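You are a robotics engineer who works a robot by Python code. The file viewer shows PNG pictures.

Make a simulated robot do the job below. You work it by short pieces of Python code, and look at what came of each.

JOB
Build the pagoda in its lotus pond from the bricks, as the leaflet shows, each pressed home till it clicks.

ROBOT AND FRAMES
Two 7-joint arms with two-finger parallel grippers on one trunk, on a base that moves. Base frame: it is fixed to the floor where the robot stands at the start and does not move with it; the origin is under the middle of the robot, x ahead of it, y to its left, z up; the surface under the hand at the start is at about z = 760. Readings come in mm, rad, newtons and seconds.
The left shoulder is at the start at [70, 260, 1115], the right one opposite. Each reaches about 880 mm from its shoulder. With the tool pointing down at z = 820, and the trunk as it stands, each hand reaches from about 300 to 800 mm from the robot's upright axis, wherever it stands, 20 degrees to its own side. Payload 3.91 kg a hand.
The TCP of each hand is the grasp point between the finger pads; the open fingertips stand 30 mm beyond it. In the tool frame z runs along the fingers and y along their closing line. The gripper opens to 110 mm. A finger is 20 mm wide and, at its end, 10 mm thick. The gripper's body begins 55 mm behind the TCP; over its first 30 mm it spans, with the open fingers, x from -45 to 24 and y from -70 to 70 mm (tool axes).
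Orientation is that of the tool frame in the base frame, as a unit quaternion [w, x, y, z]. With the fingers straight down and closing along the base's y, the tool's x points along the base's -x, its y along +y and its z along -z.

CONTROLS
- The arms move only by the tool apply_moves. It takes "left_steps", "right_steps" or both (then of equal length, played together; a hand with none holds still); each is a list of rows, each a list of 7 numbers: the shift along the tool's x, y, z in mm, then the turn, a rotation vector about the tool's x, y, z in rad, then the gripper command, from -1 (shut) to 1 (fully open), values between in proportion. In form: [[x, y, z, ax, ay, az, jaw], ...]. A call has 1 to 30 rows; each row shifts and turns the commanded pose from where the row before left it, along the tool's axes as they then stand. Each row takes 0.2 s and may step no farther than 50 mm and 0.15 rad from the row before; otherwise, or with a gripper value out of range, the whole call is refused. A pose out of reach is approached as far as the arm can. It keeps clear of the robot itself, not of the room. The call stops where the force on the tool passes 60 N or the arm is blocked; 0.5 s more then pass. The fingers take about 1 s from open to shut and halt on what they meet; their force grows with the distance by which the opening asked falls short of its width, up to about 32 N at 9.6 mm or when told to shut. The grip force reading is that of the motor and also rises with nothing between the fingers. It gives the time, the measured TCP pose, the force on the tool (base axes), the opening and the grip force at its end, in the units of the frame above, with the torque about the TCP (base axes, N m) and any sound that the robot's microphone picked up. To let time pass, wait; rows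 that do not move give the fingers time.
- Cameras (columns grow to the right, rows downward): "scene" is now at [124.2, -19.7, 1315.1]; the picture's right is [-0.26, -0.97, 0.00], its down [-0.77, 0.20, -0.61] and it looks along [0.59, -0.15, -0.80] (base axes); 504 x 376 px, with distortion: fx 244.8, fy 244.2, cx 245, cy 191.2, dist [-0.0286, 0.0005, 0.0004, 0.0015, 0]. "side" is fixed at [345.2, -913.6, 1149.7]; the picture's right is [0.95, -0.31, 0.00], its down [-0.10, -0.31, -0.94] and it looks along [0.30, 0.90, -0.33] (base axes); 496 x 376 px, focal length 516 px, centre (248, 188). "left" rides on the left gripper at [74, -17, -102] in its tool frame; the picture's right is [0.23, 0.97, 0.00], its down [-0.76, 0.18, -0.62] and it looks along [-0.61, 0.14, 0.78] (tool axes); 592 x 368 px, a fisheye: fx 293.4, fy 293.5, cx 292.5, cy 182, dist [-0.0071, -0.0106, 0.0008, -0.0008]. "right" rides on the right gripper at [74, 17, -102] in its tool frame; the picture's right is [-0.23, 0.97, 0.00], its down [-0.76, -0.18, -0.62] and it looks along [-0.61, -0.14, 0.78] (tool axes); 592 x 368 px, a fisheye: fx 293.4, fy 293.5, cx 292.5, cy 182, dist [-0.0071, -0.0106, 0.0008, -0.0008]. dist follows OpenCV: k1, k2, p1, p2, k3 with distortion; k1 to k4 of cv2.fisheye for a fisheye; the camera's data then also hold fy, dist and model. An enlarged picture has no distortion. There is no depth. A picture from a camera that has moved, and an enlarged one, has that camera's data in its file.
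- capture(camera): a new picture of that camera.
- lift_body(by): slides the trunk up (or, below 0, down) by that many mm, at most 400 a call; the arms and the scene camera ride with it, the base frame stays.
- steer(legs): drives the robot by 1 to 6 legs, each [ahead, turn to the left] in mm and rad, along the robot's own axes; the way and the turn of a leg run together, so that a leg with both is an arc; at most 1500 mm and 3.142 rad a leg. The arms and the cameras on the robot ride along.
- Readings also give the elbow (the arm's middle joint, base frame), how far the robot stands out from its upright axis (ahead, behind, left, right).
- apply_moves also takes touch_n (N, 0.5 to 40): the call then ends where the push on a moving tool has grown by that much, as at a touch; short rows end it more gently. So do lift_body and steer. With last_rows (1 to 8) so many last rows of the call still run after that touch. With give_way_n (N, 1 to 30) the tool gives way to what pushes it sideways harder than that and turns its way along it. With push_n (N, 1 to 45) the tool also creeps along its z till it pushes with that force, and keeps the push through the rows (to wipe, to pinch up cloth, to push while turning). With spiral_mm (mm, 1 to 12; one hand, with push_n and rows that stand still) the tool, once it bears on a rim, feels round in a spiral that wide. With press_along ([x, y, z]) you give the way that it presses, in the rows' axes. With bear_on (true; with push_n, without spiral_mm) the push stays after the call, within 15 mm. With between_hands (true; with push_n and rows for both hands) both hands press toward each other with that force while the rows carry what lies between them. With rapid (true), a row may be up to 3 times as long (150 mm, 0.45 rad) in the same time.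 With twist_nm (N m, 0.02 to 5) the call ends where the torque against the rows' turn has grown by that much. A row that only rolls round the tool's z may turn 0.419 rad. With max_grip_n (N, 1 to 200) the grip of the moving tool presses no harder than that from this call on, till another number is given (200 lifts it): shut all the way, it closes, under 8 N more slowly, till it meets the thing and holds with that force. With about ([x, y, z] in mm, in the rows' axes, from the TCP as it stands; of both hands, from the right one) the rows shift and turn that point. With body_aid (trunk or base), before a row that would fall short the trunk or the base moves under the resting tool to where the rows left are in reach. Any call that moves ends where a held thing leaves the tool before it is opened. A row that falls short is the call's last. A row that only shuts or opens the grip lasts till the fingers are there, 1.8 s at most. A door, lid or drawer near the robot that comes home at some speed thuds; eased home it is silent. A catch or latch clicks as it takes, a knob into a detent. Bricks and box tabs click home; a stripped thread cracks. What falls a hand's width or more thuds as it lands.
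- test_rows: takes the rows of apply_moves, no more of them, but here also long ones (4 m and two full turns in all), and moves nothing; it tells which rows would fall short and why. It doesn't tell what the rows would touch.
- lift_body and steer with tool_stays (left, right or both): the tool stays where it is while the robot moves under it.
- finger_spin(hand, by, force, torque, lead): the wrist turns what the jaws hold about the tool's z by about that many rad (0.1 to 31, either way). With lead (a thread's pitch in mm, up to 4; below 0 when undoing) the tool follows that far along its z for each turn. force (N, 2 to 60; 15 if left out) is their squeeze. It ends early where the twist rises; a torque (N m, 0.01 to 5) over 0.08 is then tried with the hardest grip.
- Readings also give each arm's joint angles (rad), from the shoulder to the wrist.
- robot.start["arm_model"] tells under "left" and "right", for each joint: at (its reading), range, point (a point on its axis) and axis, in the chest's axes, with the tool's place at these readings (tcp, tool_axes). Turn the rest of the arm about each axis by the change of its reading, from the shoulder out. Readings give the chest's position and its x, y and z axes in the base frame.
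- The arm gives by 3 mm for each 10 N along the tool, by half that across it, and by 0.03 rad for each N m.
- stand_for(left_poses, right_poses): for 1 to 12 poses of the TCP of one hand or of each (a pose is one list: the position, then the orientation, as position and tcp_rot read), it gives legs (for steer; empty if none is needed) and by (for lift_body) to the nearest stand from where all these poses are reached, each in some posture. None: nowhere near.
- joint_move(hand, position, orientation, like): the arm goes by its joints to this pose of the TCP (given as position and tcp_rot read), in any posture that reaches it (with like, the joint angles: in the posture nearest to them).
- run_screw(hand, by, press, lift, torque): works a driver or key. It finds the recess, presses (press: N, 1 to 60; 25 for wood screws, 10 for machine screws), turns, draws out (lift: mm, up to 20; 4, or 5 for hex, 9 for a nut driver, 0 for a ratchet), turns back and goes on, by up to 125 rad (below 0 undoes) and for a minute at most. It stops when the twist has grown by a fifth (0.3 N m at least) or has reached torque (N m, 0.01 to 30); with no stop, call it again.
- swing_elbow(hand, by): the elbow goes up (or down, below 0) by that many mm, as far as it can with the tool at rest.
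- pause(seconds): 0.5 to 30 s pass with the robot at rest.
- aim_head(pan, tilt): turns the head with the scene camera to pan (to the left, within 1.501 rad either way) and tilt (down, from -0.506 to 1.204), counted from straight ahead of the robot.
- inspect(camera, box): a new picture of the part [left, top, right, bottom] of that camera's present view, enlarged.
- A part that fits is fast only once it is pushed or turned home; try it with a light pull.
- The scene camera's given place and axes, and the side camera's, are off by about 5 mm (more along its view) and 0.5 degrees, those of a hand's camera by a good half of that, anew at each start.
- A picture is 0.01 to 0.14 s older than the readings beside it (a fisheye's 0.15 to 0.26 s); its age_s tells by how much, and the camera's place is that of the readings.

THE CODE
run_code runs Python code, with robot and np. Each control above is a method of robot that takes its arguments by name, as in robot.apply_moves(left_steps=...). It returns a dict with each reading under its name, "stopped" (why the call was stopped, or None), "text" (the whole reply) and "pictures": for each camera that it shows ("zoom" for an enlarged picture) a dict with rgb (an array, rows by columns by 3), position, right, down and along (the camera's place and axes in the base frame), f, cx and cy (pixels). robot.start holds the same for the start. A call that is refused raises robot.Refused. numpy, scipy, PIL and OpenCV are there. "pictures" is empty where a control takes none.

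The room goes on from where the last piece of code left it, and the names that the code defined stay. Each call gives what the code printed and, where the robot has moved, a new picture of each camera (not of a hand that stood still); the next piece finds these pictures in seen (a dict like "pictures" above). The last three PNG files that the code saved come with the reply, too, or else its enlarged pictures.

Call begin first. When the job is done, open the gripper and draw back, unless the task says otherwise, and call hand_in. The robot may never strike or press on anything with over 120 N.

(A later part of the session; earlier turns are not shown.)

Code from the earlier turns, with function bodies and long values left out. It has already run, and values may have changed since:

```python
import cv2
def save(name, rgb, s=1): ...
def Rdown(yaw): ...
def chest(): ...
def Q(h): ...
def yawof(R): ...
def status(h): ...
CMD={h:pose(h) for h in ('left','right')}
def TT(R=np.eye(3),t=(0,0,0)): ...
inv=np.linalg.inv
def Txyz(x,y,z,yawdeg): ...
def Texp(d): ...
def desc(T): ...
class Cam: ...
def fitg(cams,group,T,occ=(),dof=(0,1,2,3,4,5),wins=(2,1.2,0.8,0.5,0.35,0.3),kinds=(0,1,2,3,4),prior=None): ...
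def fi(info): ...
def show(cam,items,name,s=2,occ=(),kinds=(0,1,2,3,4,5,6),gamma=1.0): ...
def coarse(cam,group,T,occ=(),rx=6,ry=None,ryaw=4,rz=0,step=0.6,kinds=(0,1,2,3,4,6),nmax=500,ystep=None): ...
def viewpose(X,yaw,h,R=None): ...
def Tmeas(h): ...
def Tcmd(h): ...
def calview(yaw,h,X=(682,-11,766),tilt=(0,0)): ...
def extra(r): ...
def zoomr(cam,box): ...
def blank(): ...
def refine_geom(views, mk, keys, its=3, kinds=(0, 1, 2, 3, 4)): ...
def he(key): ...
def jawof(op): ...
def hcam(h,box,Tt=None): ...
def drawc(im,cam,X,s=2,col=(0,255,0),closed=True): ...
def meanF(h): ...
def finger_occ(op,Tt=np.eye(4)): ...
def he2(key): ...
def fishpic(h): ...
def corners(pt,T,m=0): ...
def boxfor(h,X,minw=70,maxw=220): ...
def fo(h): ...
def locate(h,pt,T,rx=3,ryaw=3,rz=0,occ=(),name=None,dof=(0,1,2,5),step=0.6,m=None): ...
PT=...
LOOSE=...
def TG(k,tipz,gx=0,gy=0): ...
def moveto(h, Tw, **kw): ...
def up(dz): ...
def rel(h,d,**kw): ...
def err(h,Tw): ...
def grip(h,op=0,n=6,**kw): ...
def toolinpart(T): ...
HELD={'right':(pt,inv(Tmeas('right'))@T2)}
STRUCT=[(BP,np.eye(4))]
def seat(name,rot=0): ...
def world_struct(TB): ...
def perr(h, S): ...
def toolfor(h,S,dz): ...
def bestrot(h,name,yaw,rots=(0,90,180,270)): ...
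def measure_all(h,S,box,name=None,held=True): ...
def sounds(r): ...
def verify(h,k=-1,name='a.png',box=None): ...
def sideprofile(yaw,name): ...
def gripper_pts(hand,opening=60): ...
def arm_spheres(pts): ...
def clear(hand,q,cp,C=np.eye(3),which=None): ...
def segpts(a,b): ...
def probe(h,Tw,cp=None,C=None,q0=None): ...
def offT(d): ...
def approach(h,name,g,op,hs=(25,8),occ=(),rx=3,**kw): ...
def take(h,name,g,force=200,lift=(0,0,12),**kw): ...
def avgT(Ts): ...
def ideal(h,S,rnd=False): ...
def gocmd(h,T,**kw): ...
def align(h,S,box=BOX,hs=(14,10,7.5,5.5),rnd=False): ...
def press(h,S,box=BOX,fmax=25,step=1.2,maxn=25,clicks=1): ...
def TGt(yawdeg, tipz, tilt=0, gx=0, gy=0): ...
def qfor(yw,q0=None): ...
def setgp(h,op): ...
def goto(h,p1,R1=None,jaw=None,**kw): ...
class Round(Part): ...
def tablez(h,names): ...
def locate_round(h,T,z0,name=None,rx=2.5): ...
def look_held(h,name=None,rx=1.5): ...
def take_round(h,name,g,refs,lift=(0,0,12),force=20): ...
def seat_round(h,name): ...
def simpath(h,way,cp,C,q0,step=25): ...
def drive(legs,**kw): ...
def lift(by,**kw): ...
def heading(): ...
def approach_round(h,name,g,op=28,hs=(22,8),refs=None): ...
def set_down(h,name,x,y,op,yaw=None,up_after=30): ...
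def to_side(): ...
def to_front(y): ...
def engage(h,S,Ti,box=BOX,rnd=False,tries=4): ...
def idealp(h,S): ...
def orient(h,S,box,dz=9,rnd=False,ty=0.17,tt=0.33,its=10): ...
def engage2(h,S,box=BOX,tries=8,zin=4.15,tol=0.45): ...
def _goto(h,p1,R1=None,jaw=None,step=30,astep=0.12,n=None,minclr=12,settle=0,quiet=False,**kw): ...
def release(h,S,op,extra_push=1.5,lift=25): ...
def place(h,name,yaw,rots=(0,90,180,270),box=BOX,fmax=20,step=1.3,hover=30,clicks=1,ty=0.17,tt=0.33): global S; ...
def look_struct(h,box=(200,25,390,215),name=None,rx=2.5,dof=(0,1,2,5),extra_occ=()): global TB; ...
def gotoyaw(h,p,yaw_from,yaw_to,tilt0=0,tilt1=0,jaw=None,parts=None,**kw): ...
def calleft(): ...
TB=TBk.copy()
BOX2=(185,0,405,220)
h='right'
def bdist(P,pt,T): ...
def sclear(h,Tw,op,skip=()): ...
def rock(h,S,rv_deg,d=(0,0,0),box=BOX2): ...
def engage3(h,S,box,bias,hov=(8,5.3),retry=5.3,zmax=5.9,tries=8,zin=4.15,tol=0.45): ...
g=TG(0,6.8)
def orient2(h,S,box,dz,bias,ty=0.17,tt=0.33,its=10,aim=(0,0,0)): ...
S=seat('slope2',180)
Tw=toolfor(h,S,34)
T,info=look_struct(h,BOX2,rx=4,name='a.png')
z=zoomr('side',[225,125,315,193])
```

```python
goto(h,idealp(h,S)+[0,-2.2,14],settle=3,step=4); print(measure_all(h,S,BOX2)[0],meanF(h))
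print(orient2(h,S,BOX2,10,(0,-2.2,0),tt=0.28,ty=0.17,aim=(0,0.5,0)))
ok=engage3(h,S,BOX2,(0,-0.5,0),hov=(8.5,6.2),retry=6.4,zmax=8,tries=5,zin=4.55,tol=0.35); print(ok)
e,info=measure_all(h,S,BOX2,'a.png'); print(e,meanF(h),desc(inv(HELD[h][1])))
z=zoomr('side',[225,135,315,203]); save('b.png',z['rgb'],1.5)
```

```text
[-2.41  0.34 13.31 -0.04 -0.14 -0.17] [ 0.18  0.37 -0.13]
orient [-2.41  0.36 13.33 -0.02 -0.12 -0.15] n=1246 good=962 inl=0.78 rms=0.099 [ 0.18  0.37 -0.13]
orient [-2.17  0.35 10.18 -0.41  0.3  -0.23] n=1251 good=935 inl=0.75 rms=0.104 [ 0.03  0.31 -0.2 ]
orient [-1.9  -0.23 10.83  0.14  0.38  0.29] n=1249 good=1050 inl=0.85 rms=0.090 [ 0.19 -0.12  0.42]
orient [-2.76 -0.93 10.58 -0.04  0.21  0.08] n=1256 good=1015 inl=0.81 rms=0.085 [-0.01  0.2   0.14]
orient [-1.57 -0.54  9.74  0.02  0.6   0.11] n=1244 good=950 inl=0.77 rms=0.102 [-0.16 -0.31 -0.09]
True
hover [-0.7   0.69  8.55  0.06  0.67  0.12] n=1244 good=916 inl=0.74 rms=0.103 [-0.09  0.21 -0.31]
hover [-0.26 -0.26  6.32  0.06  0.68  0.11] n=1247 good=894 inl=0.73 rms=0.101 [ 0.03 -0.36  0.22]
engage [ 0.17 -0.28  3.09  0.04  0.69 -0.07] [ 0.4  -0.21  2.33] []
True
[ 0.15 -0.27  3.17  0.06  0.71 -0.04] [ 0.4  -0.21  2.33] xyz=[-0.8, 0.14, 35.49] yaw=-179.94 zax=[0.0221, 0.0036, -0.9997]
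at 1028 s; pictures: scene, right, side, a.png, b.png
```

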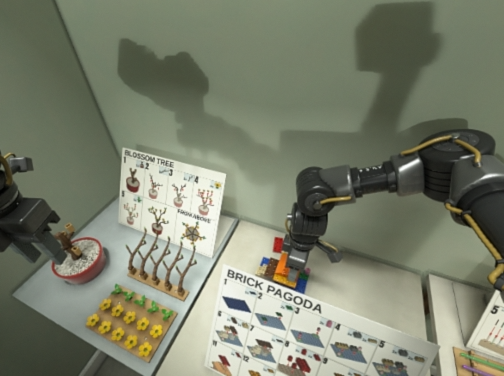

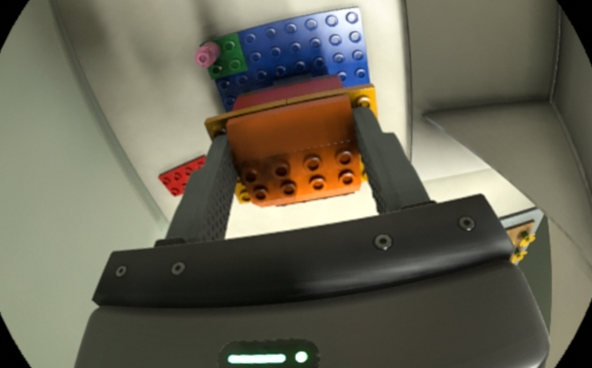

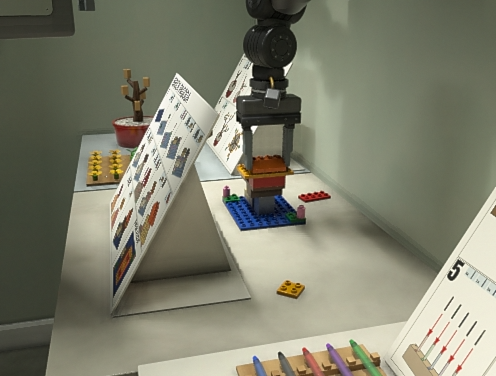

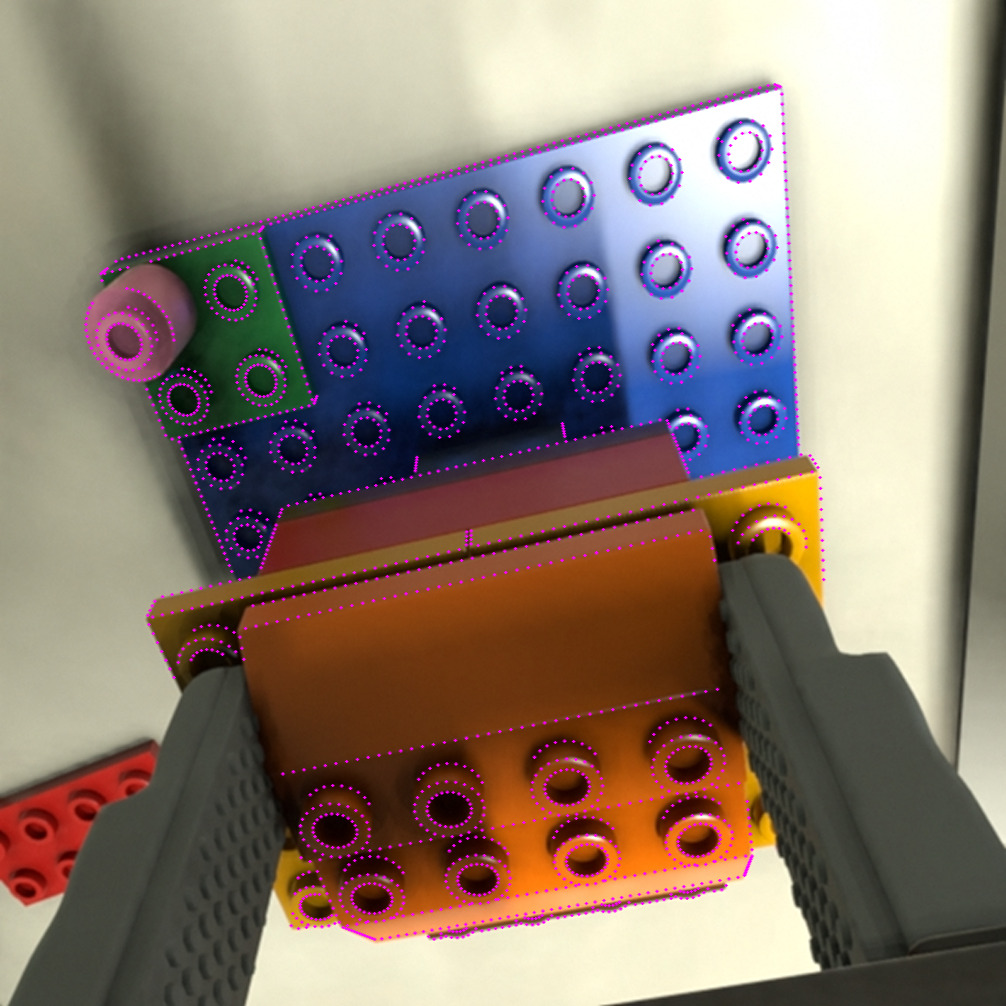

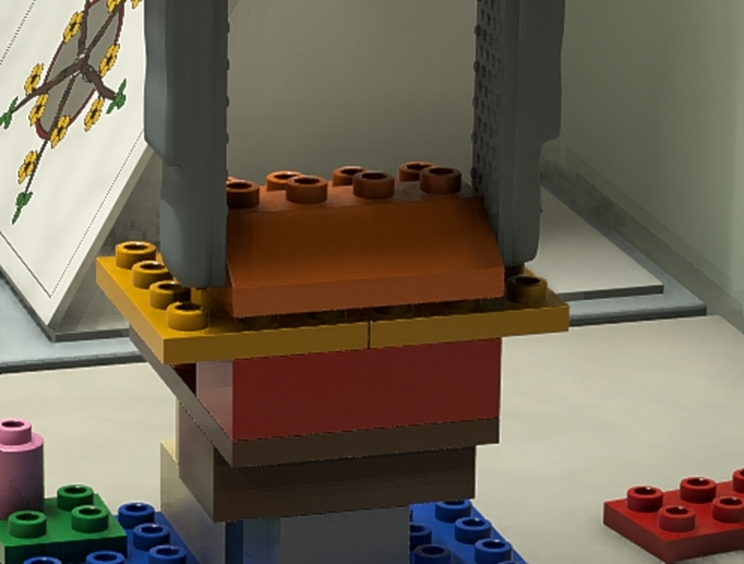

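```python
def look_struct(h,box=(200,25,390,215),name=None,rx=2.5,dof=(0,1,2,3,4,5),extra_occ=()):
    global TB
    cam=hcam(h,box); occ=fo(h)+list(extra_occ); hl=[]
    if HELD.get(h): hl=[(HELD[h][0],Tmeas(h)@HELD[h][1])]
    T0=Txyz(*TB[:3,3],np.degrees(np.arctan2(TB[1,0],TB[0,0])))
    for r_,z_,y_ in ((max(rx,2.4),1.0,0.6),(4.8,2.9,1.2)):
        T,sc=coarse(cam,STRUCT,T0,occ+hl,rx=r_,ryaw=y_,rz=z_,step=0.6)
        T,info=fitg(cam,STRUCT,T,occ+hl,dof=dof,wins=(0.9,0.7,0.5,0.35,0.3),prior=[9,9,3,.006,.006,1])
        if info['inl']>0.82: break
    if name: show(cam,world_struct(T)+hl,name,occ=occ,s=1.7)
    if info['inl']>0.70 and info['ng']>80: TB=T.copy()
    else: raise RuntimeError('poor structure fit '+fi(info)+desc(T))
    info['cam']=cam
    return T,info
e,info=measure_all(h,S,BOX2); print(e,fi(info),desc(TB))
if e[2]<4.3 and np.abs(e[:2]).max()<0.5:
    hd=press(h,S,BOX2,fmax=27,step=1.8); print(hd)
z=zoomr('side',[225,135,315,203]); save('b.png',z['rgb'],1.5)
```

```text
[-0.1  -0.09  3.31 -0.15  0.51 -0.12] n=1278 good=1038 inl=0.83 rms=0.082 xyz=[680.71, -7.16, 759.82] yaw=-93.45 zax=[0.003, 0.0028, 1.0]
0 F [ 1.57 -0.14  5.18] tq [0.0, -0.04, -0.05] e [-0.11 -0.07  3.29 -0.27  0.48 -0.13] Hz 35.5 []
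1 F [ 1.96 -0.78 10.01] tq [-0.04, -0.05, -0.03] e [-0.11 -0.06  3.13 -0.33  0.5  -0.14] Hz 35.5 []
2 F [ 0.15 -1.77 12.48] tq [-0.03, -0.03, -0.04] e [-0.09 -0.09  2.95 -0.28  0.5  -0.13] Hz 35.6 []
3 F [ 1.69 -2.23 17.06] tq [-0.08, -0.06, -0.02] e [-0.1  -0.06  2.88 -0.4   0.49 -0.13] Hz 35.5 []
4 F [ 2.07 -2.05 19.45] tq [-0.07, -0.02, -0.05] e [-0.09 -0.08  2.71 -0.45  0.44 -0.14] Hz 35.5 []
5 F [ 1.24 -1.8  18.99] tq [-0.07, -0.03, -0.02] e [ 0.09 -0.1   0.13 -0.51  0.28 -0.14] Hz 35.6 []
6 F [ 1.55 -2.43 23.84] tq [-0.1, 0.03, -0.01] e [ 0.16 -0.08 -0.14 -0.39  0.11 -0.15] Hz 35.6 ['heard: click']
['heard: click']
at 1035 s; pictures: scene, right, side, b.png
```

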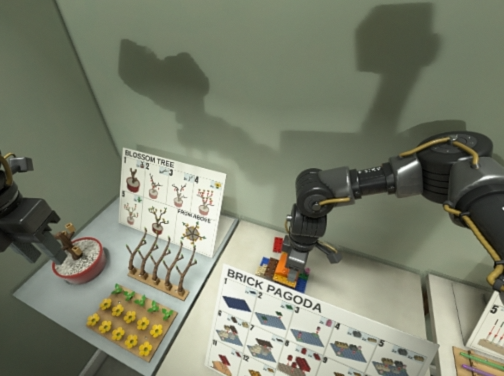

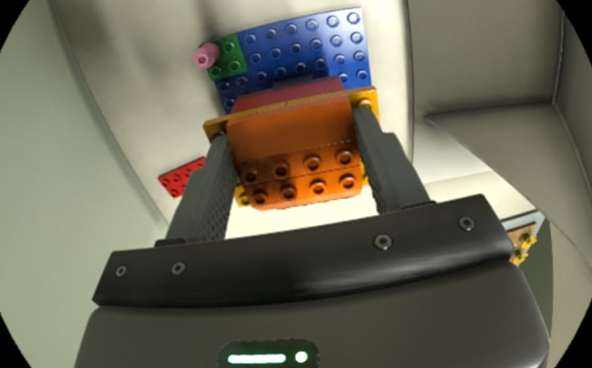

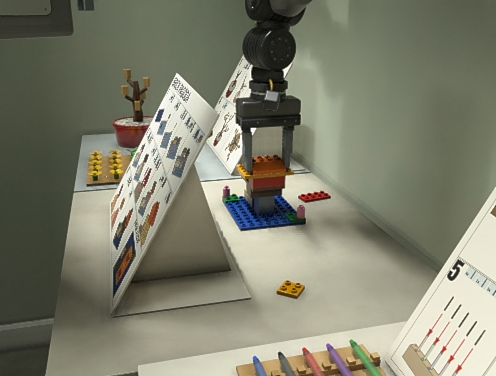

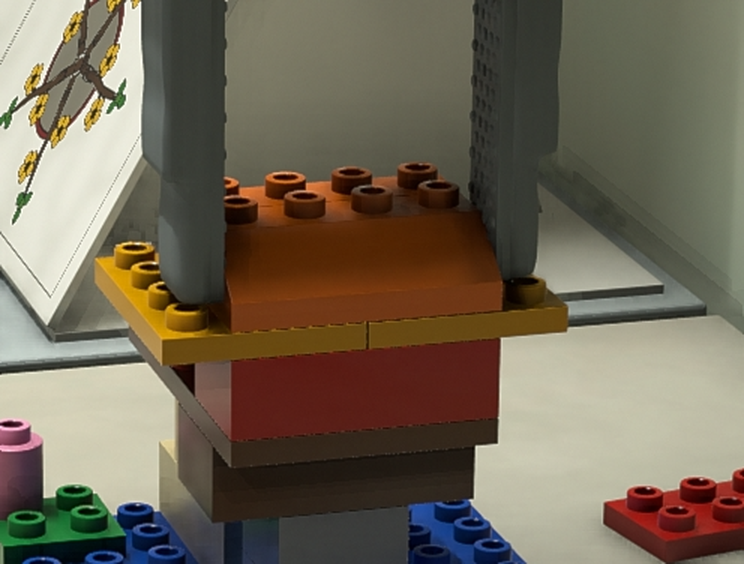

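```python
release(h,S,72,extra_push=1.8,lift=35); verify(h,name='a.png'); del LOOSE['slopeL']
z=zoomr('side',[225,135,315,203]); save('b.png',z['rgb'],1.5)
T2,info=locate(h,PT['p42'],LOOSE['redpl'][1],rx=4,name='c.png'); print(desc(T2),fi(info))
T=LOOSE['redpl'][1]
for gx in (0,-16,-22):
  for tilt in (0,4,8,12):
    g=TGt(0,1.2+10*np.sin(np.radians(tilt)),tilt,gx,0); Tw=T@g; setgp(h,40)
    print(gx,tilt,Tw[:3,3].round(),probe(h,Tw,q0=qfor(7)),sclear(h,Tw,40,['redpl']))
```

```text
extra [ 1.91 -2.88 26.79] []
unload [-0.68 -0.17  4.71] []
unload [-0.65  0.79  2.75] []
opening 72.3 grip 0.0 F [-0.27 -0.09  1.22] []
verify: struct xyz=[680.7, -6.78, 759.05] yaw=-93.43 zax=[-0.0002, 0.0001, 1.0] n=1490 good=1128 inl=0.77 rms=0.107 | part off [ 0.44 -0.15 -0.54] [ 0.   -0.    0.08] n=150 good=118 inl=0.92 rms=0.067
xyz=[814.34, 32.04, 759.41] yaw=6.74 zax=[0.0, 0.0, 1.0] n=162 good=129 inl=0.99 rms=0.047
0 0 [816.  33. 791.] (True, array([ 1.25, -0.04, -2.14,  0.43, -1.02,  0.33,  2.54]), {'wall': (3, 8)}) {'struct': 13.7, 'table': 1.4}
0 4 [814.  33. 792.] (True, array([ 1.27,  0.06, -2.05,  0.67, -0.99,  0.11,  2.62]), {'wall': (18, 14)}) {'struct': 10.8, 'table': 1.4}
0 8 [812.  32. 792.] (True, array([ 1.28,  0.11, -2.02,  0.82, -0.96, -0.03,  2.68]), {'wall': (33, 21)}) {'struct': 9.2, 'table': 1.4}
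0 12 [810.  32. 793.] (True, array([ 1.29,  0.15, -2.01,  0.93, -0.94, -0.15,  2.74]), {'wall': (48, 27)}) {'struct': 7.5, 'table': 1.4}
-16 0 [800.  31. 791.] (True, array([ 1.27,  0.05, -2.06,  0.66, -1.02,  0.19,  2.61]), {'wall': (19, 24)}) {'struct': 11.0, 'table': 1.4}
-16 4 [798.  31. 792.] (True, array([ 1.28,  0.11, -2.02,  0.82, -0.99,  0.04,  2.69]), {'wall': (34, 30)}) {'struct': 7.9, 'table': 1.4}
-16 8 [796.  31. 792.] (True, array([ 1.29,  0.14, -2.01,  0.93, -0.97, -0.09,  2.74]), {'wall': (49, 36)}) {'struct': 6.3, 'table': 1.4}
-16 12 [794.  30. 793.] (True, array([ 1.29,  0.17, -2.01,  1.03, -0.95, -0.2 ,  2.79]), {'wall': (61, 42)}) {'struct': 4.6, 'table': 1.4}
-22 0 [794.  30. 791.] (True, array([ 1.28,  0.07, -2.04,  0.72, -1.02,  0.15,  2.64]), {'wall': (25, 30)}) {'struct': 10.0, 'table': 1.4}
-22 4 [792.  30. 792.] (True, array([ 1.29,  0.12, -2.02,  0.86, -1.  ,  0.02,  2.71]), {'wall': (40, 36)}) {'struct': 6.8, 'table': 1.4}
-22 8 [790.  30. 792.] (True, array([ 1.29,  0.15, -2.  ,  0.97, -0.97, -0.11,  2.76]), {'wall': (54, 42)}) {'struct': 5.2, 'table': 1.4}
-22 12 [788.  30. 793.] (True, array([ 1.29,  0.18, -2.  ,  1.06, -0.95, -0.22,  2.81]), {'wall': (65, 48)}) {'struct': 3.5, 'table': 1.4}
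at 1043 s; pictures: scene, right, side, a.png, b.png, c.png
```

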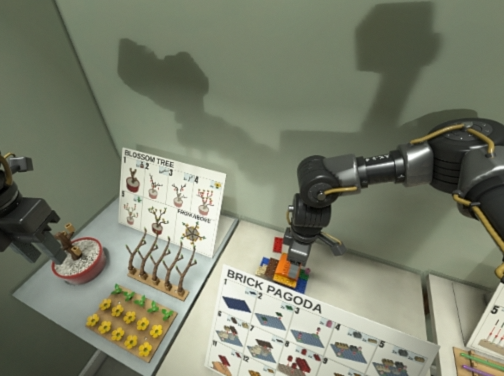

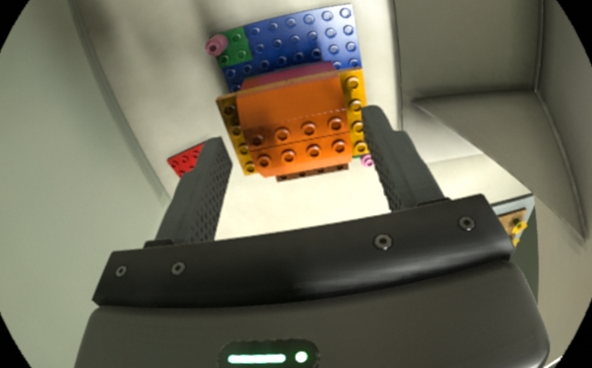

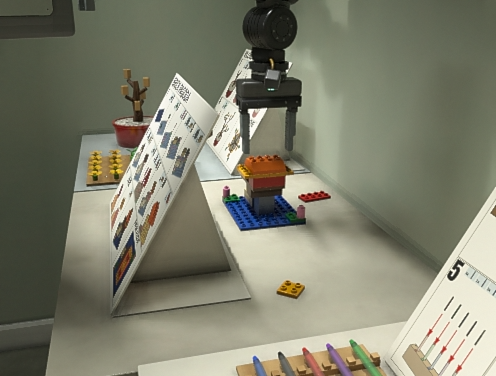

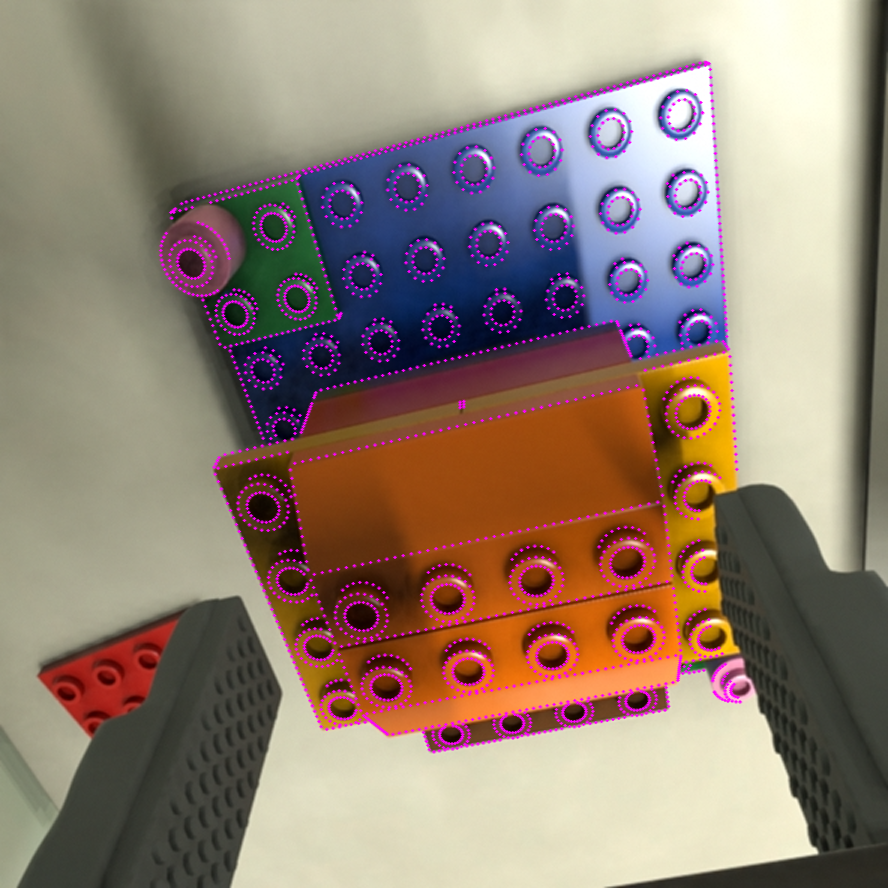

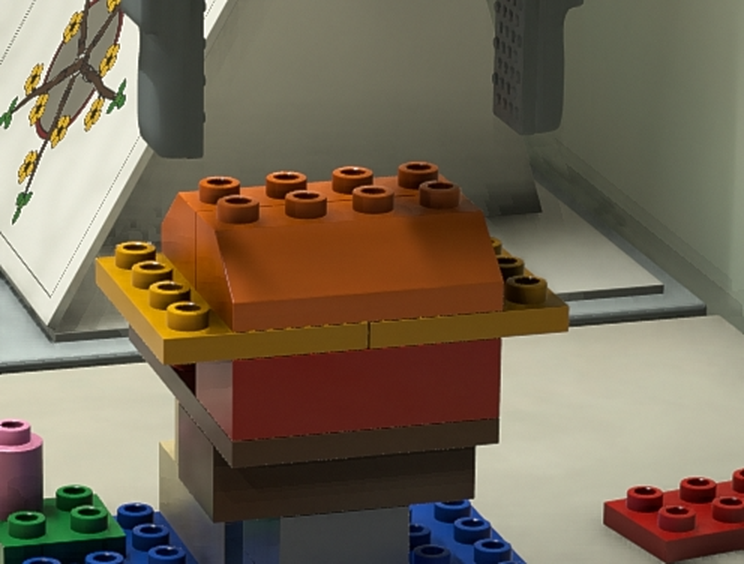

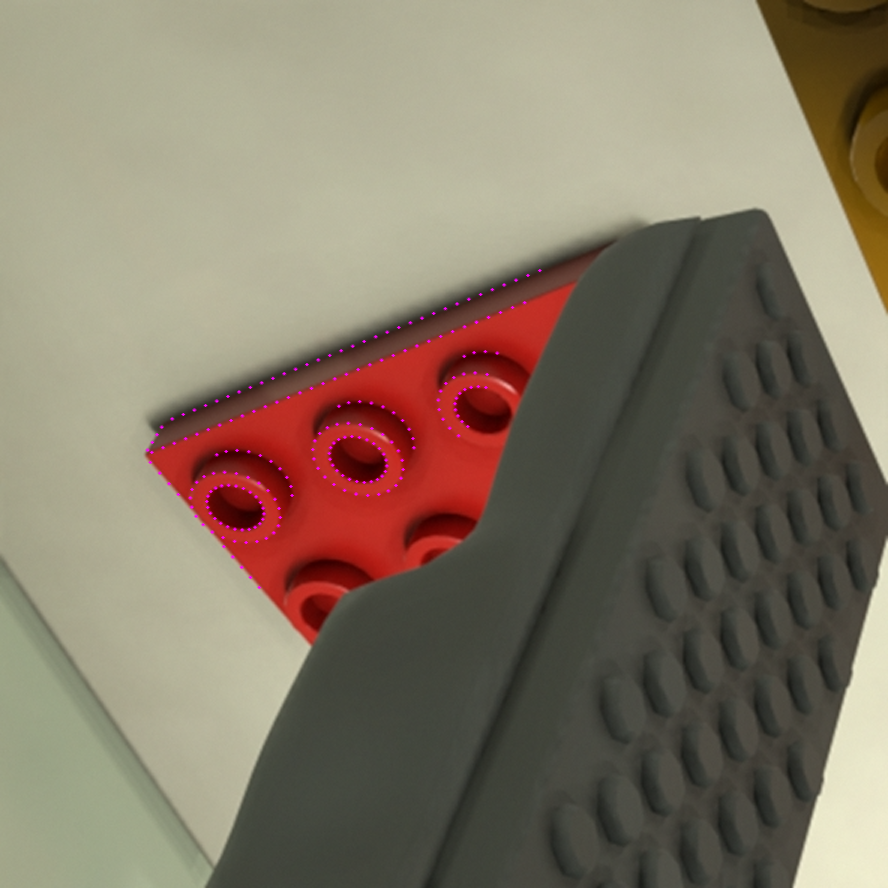

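```python
TB=Txyz(*TB[:3,3],np.degrees(np.arctan2(TB[1,0],TB[0,0])))
LOOSE['redpl']=('p42',T2); g=TG(0,6.5,-16,0); Tw=T2@g; p=Tw[:3,3]; print(p)
cp,C=chest(); setgp(h,28)
way=[((680,-38,965),87),((765,20,950),55),((p[0]-4,p[1],880),15),((p[0],p[1],840),7),(p,7)]
simpath(h,way,cp,C,Q(h))
for w,yw in way: print(sclear(h,TT(Rdown(np.radians(yw)),w),28,['redpl']))
goto(h,(680,-38,965),87,jaw=jawof(28))
goto(h,(765,20,950),55)
goto(h,(p[0]-4,p[1],880),15); status(h)
moveto(h,offT(45)@T2@g,settle=3,step=15); status(h)
T,info=locate(h,PT['p42'],T2,rx=4,name='a.png'); print(desc(T),fi(info))
z=zoomr('side',[225,60,375,220]); save('b.png',z['rgb'],1.5)
```

```text
[798.45  30.16 796.21]
   [765.  20. 950.] 55 True margin 0.21 [ 1.58  0.28 -1.9   1.35 -1.25  0.08  2.12] elbow [ 708. -197. 1287.] {'wall': 44}
   [794.45  30.16 880.  ] 15 True margin 0.22 [ 1.41  0.19 -1.86  0.99 -1.22  0.04  2.57] elbow [ 693. -166. 1226.] {'wall': 24}
   [798.45  30.16 840.  ] 7 True margin 0.27 [ 1.33  0.14 -1.87  0.84 -1.17  0.04  2.62] elbow [ 681. -152. 1197.] {'wall': 20}
   [798.45  30.16 796.21] 7 True margin 0.33 [ 1.25  0.07 -1.92  0.66 -1.09  0.09  2.54] elbow [ 662. -131. 1167.] {'wall': 21}
{'struct': 56.2, 'table': 175.0}
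{'struct': 52.3, 'table': 160.0}
{'struct': 60.1, 'table': 90.0}
{'struct': 54.8, 'table': 50.0}
{'struct': 13.3, 'table': 6.2}
right t=1047.0 p=[795.5  28.  878. ] yaw=14.59 zax=[0.0008, -0.006, -1.0] open=27.6 grip=0.0 F=[0.3, 0.0, 0.1] stop=None
   q=[ 1.4   0.19 -1.85  0.98 -1.23  0.03  2.56] chest=[ 166.4  -74.4 1296.3] clr={'wall': (23, 28)}
right t=1048.2 p=[798.2  30.  840.5] yaw=6.88 zax=[0.002, 0.0001, -1.0] open=27.6 grip=0.1 F=[-0.2, -0.3, 0.1] stop=None
   q=[ 1.33  0.14 -1.85  0.84 -1.18  0.02  2.62] chest=[ 166.1  -74.4 1296.3] clr={'wall': (20, 27)}
xyz=[814.0, 30.85, 759.57] yaw=6.74 zax=[0.0, 0.0, 1.0] n=370 good=351 inl=0.98 rms=0.060
at 1048 s; pictures: scene, right, side, a.png, b.png
```

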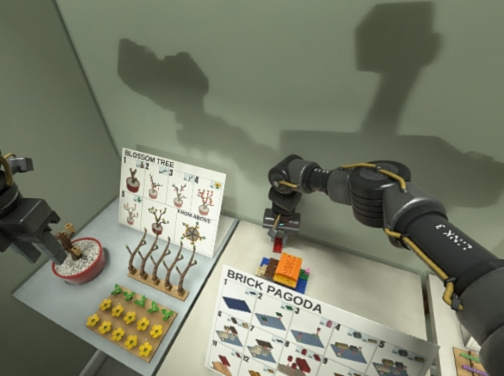

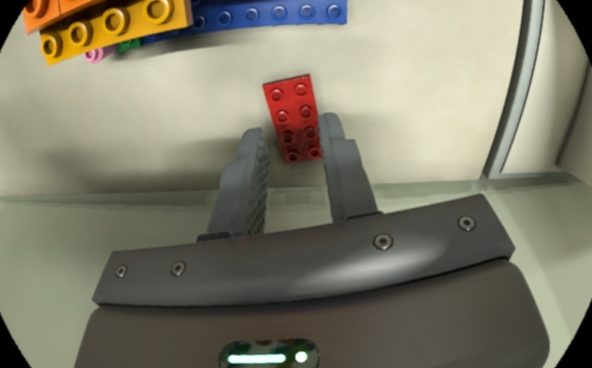

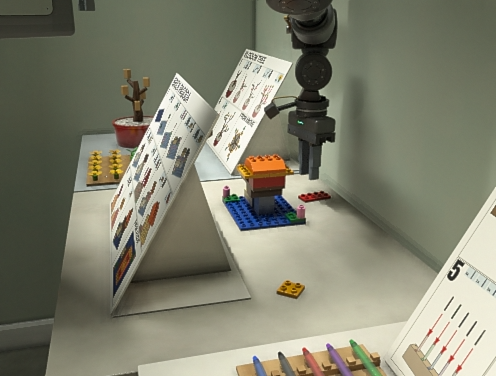

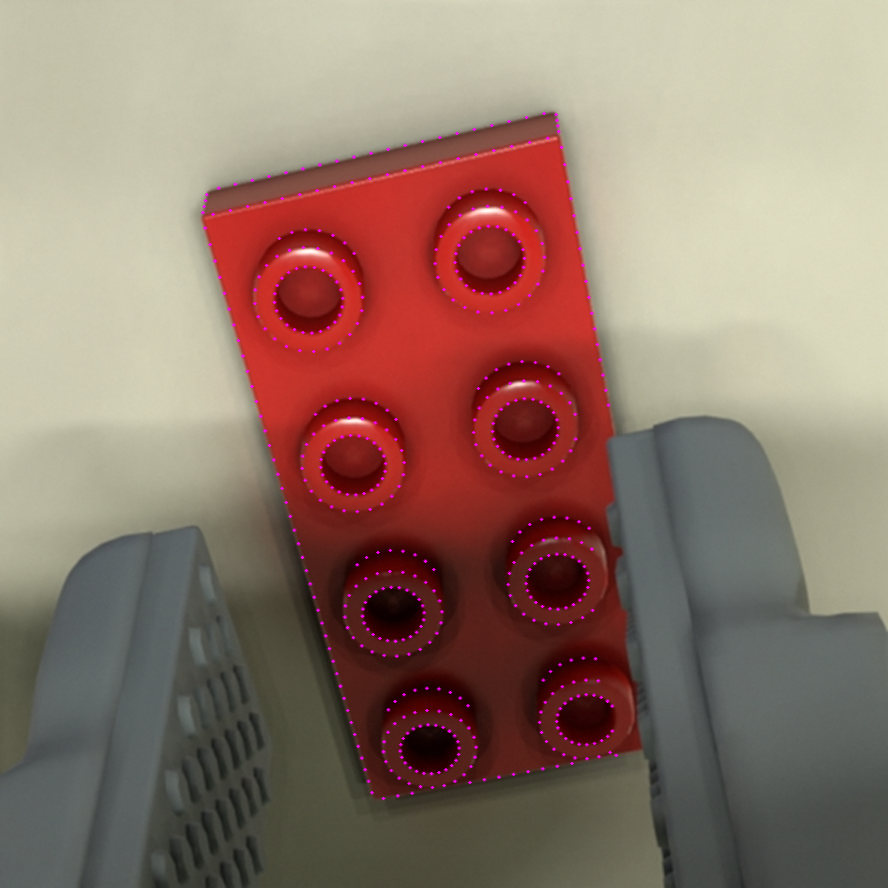

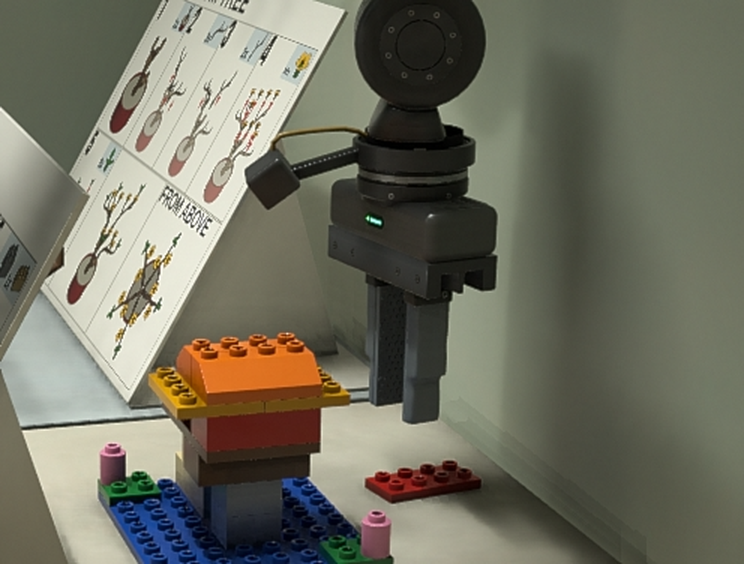

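```python
LOOSE['redpl']=('p42',T)
approach(h,'redpl',g,28,hs=(20,7))
take(h,'redpl',g,force=18,lift=(0,0,16))
```

```text
redpl xyz=[813.54, 32.33, 759.7] yaw=6.66 zax=[0.0, 0.0, 1.0] n=359 good=329 inl=0.99 rms=0.067 err [-0.15 -0.53  0.6  -0.01  0.11 -0.22]
redpl xyz=[814.06, 32.41, 759.95] yaw=6.61 zax=[0.0, 0.0, 1.0] n=326 good=298 inl=0.99 rms=0.069 err [ 0.16 -0.13 -0.65  0.13 -0.22  0.3 ]
F [0.09 0.01 0.02]
before xyz=[-15.82, -0.93, 36.5] yaw=-179.85 zax=[0.002, -0.0001, -1.0] n=312 good=282 inl=1.00 rms=0.071
opening 24.9 grip 15.7 F [-0.05  0.03  0.56] []
after xyz=[-15.94, 0.2, 36.66] yaw=179.65 zax=[0.002, -0.0001, -1.0] n=295 good=253 inl=0.95 rms=0.058
held xyz=[-15.97, 0.14, 36.79] yaw=179.68 zax=[0.0009, 0.0025, -1.0] n=295 good=254 inl=0.96 rms=0.062 24.9
right t=1055.0 p=[798.9  29.6 811.6] yaw=6.77 zax=[0.002, 0.0001, -1.0] open=24.9 grip=16.2 F=[-0.7, -0.1, 0.1] stop=None
   q=[ 1.27  0.11 -1.86  0.73 -1.14  0.03  2.56] chest=[ 166.2  -74.4 1296.3] clr={'wall': (21, 27)}
at 1055 s; pictures: scene, right, side, a.png
```

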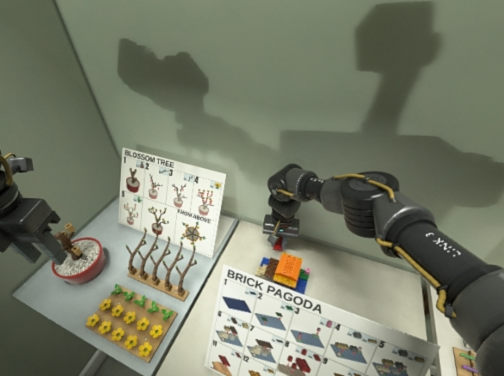

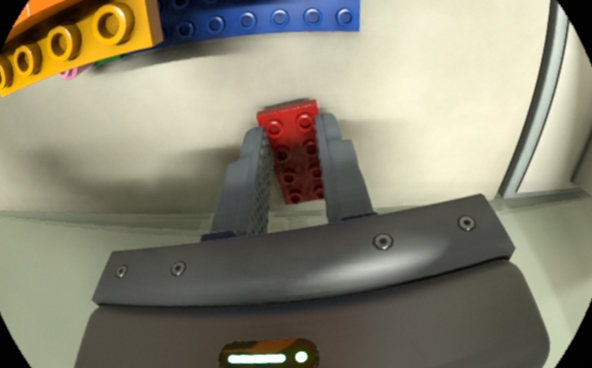

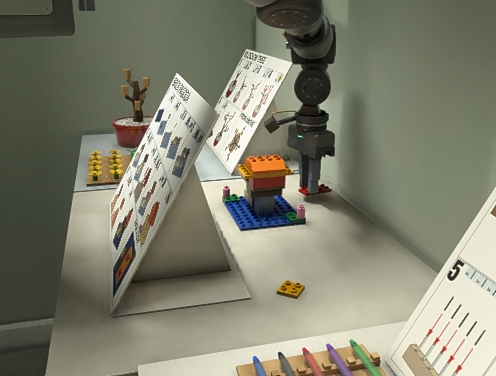

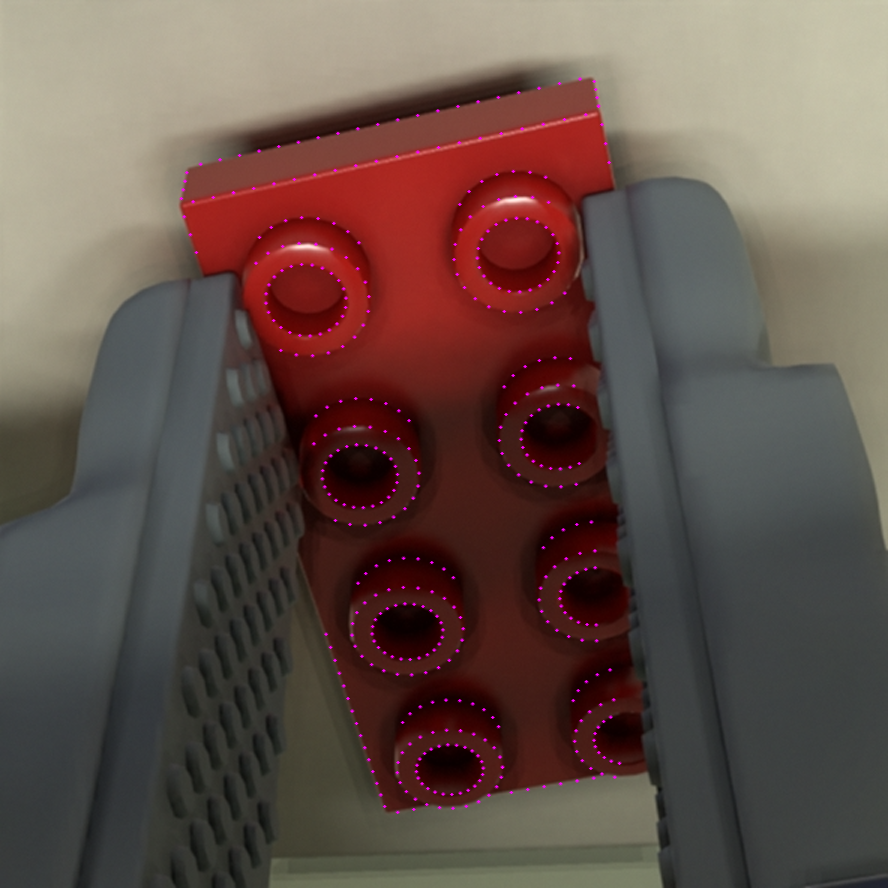

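```python
goto(h,(794,30,880),15,step=20)
goto(h,(770,10,945),45)
goto(h,(750,-150,930),55)
goto(h,(708,-270,860),59)
set_down(h,'redpl',715,-260,34,yaw=59,up_after=30)
T=LOOSE['redpl'][1]; g=TG(1,6.5,0,0)
moveto(h,offT(35)@T@g,jaw=jawof(60.5),settle=3); status(h)
approach(h,'redpl',g,60.5,hs=(20,7),rx=4)
take(h,'redpl',g,force=20,lift=(0,0,14))
```

```text
set down F [ 0.09 -0.09  2.2 ] [ 716.86 -259.06  760.57]
opening 33.7 grip 0.1 F [ 0.07 -0.27  1.86] []
right t=1074.3 p=[ 716.7 -258.5  834. ] yaw=148.90 zax=[-0.0063, -0.0003, -1.0] open=60.8 grip=0.1 F=[0.4, 1.3, -0.4] stop=None
   q=[ 1.42  0.92 -2.14  1.79 -0.91 -0.23  0.23] chest=[ 166.6  -74.8 1299.1] clr={'wall': (63, 46)}
redpl xyz=[718.56, -261.01, 759.89] yaw=58.67 zax=[0.0, 0.0, 1.0] n=418 good=338 inl=0.90 rms=0.073 err [ 0.26 -0.11  0.59 -0.11  0.03 -0.84]
redpl xyz=[716.82, -259.02, 759.33] yaw=58.65 zax=[0.0, 0.0, 1.0] n=393 good=311 inl=0.86 rms=0.075 err [ 0.22 -0.02  0.23 -0.08  0.14  0.22]
F [-0.03 -0.05 -0.2 ]
before xyz=[0.31, -0.37, 37.46] yaw=-90.24 zax=[0.0025, -0.0014, -1.0] n=390 good=316 inl=0.87 rms=0.072
opening 56.8 grip 18.0 F [ 0.1  -0.04  0.37] []
after xyz=[-0.12, -0.52, 36.97] yaw=-90.11 zax=[-0.0022, 0.0077, -1.0] n=387 good=297 inl=0.85 rms=0.068
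held xyz=[-0.19, -0.46, 37.06] yaw=-90.14 zax=[-0.002, 0.0068, -1.0] n=387 good=302 inl=0.85 rms=0.062 56.8
right t=1081.1 p=[ 718.  -258.8  811.1] yaw=148.42 zax=[-0.0082, 0.0003, -1.0] open=56.8 grip=18.1 F=[-0.1, 0.2, -0.5] stop=None
   q=[ 1.36  0.9  -2.13  1.73 -0.87 -0.23  0.2 ] chest=[ 166.7  -74.8 1299.1] clr={'wall': (62, 46)}
at 1081 s; pictures: scene, right, side, a.png
```

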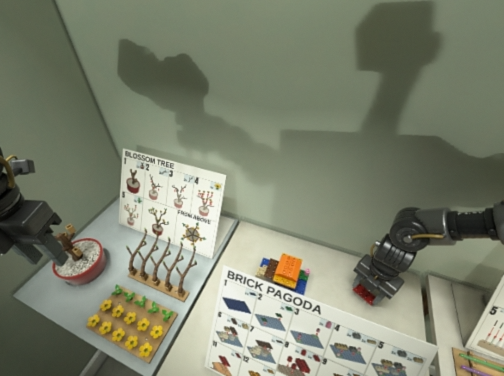

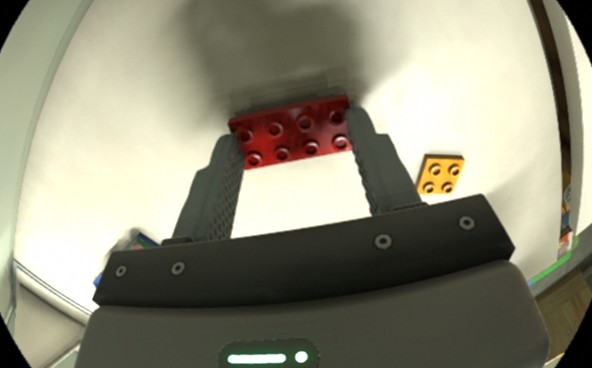

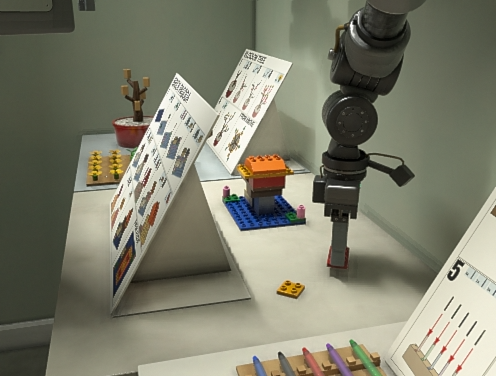

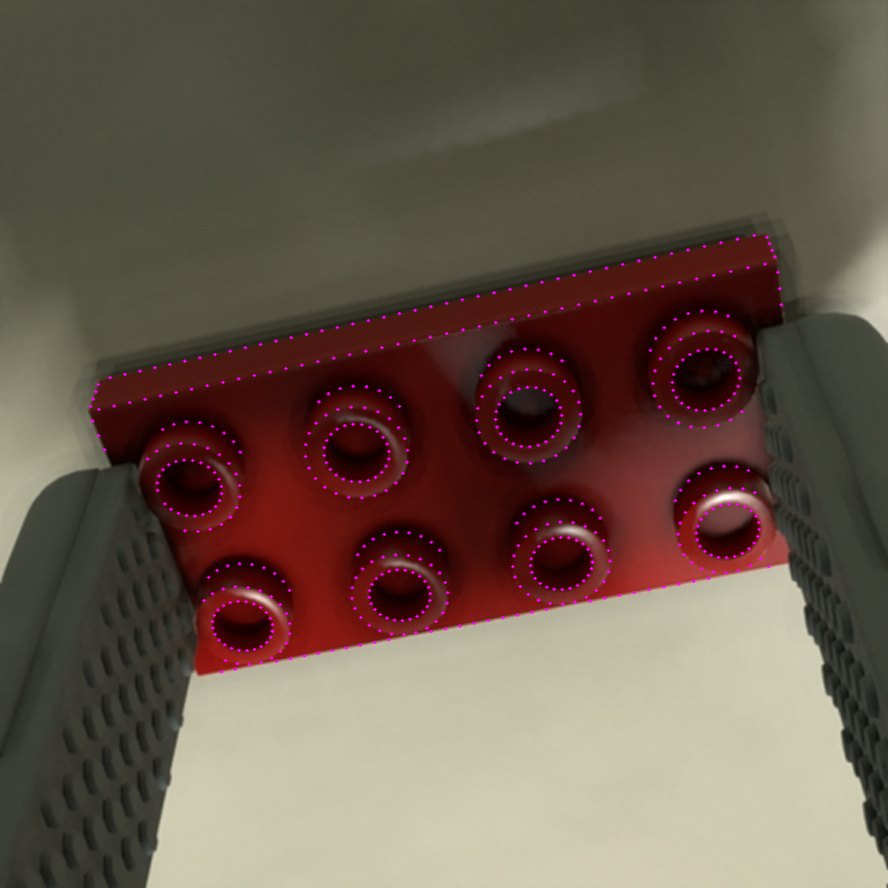

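```python
rel(h,(-10,20,150),step=25)
S=bestrot(h,'redpl',87,(90,270)); Tw=toolfor(h,S,50); print(desc(Tw),yawof(Tw[:3,:3]))
moveto(h,Tw); moveto(h,toolfor(h,S,26),settle=3,step=10); status(h)
T,info=look_held(h); print(desc(inv(HELD[h][1])),fi(info))
T,info=look_struct(h,BOX2,rx=4,name='c.png'); print(desc(T),fi(info))
moveto(h,toolfor(h,S,15),settle=3,step=8)
ok=orient(h,S,BOX2,tt=0.3) and engage2(h,S,BOX2,tries=4); print(ok)
e,info=measure_all(h,S,BOX2,'a.png'); print(e,meanF(h),desc(inv(HELD[h][1])))
z=zoomr('side',[225,130,315,198]); save('b.png',z['rgb'],1.5)
```

```text
xyz=[679.3, -23.36, 961.84] yaw=-93.64 zax=[-0.0016, 0.0069, -1.0] 86.360794258248
right t=1086.9 p=[679.9 -22.4 937.8] yaw=86.51 zax=[0.0001, 0.0028, -1.0] open=56.8 grip=18.1 F=[-0.8, -0.2, 1.4] stop=None
   q=[ 1.59  0.39 -1.95  1.81 -1.2  -0.07  1.89] chest=[ 167.1  -75.2 1295.8] clr={'wall': (69, 100)}
xyz=[-0.16, -0.24, 36.83] yaw=-90.14 zax=[-0.0006, 0.0026, -1.0] n=387 good=353 inl=0.98 rms=0.076
xyz=[680.41, -6.49, 759.95] yaw=-93.42 zax=[0.0041, 0.0002, 1.0] n=1042 good=809 inl=0.79 rms=0.091
orient [ 0.37  0.84 14.17  0.55 -0.11  0.04] n=972 good=764 inl=0.80 rms=0.088
orient [ 0.44 -0.8   8.97 -0.11  0.21 -0.45] n=1013 good=802 inl=0.81 rms=0.087
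orient [ 0.31 -0.41  9.81 -0.14 -0.26  0.12] n=1005 good=788 inl=0.80 rms=0.087
hover [-0.33  0.24  6.93 -0.03 -0.    0.07] n=1010 good=807 inl=0.81 rms=0.088 [0.05 0.09 0.  ]
hover [-0.15  0.24  5.67  0.   -0.01  0.05] n=1033 good=823 inl=0.81 rms=0.088 [ 0.35 -0.01  0.1 ]
engage [-0.08  0.12  3.36 -0.03 -0.04  0.02] [ 1.35 -0.15  1.63] []
True
[-0.06  0.13  3.3  -0.08 -0.05  0.02] [ 1.35 -0.15  1.63] xyz=[-0.25, -0.32, 37.04] yaw=-90.17 zax=[-0.0002, 0.0026, -1.0]
at 1094 s; pictures: scene, right, side, c.png, a.png, b.png
```

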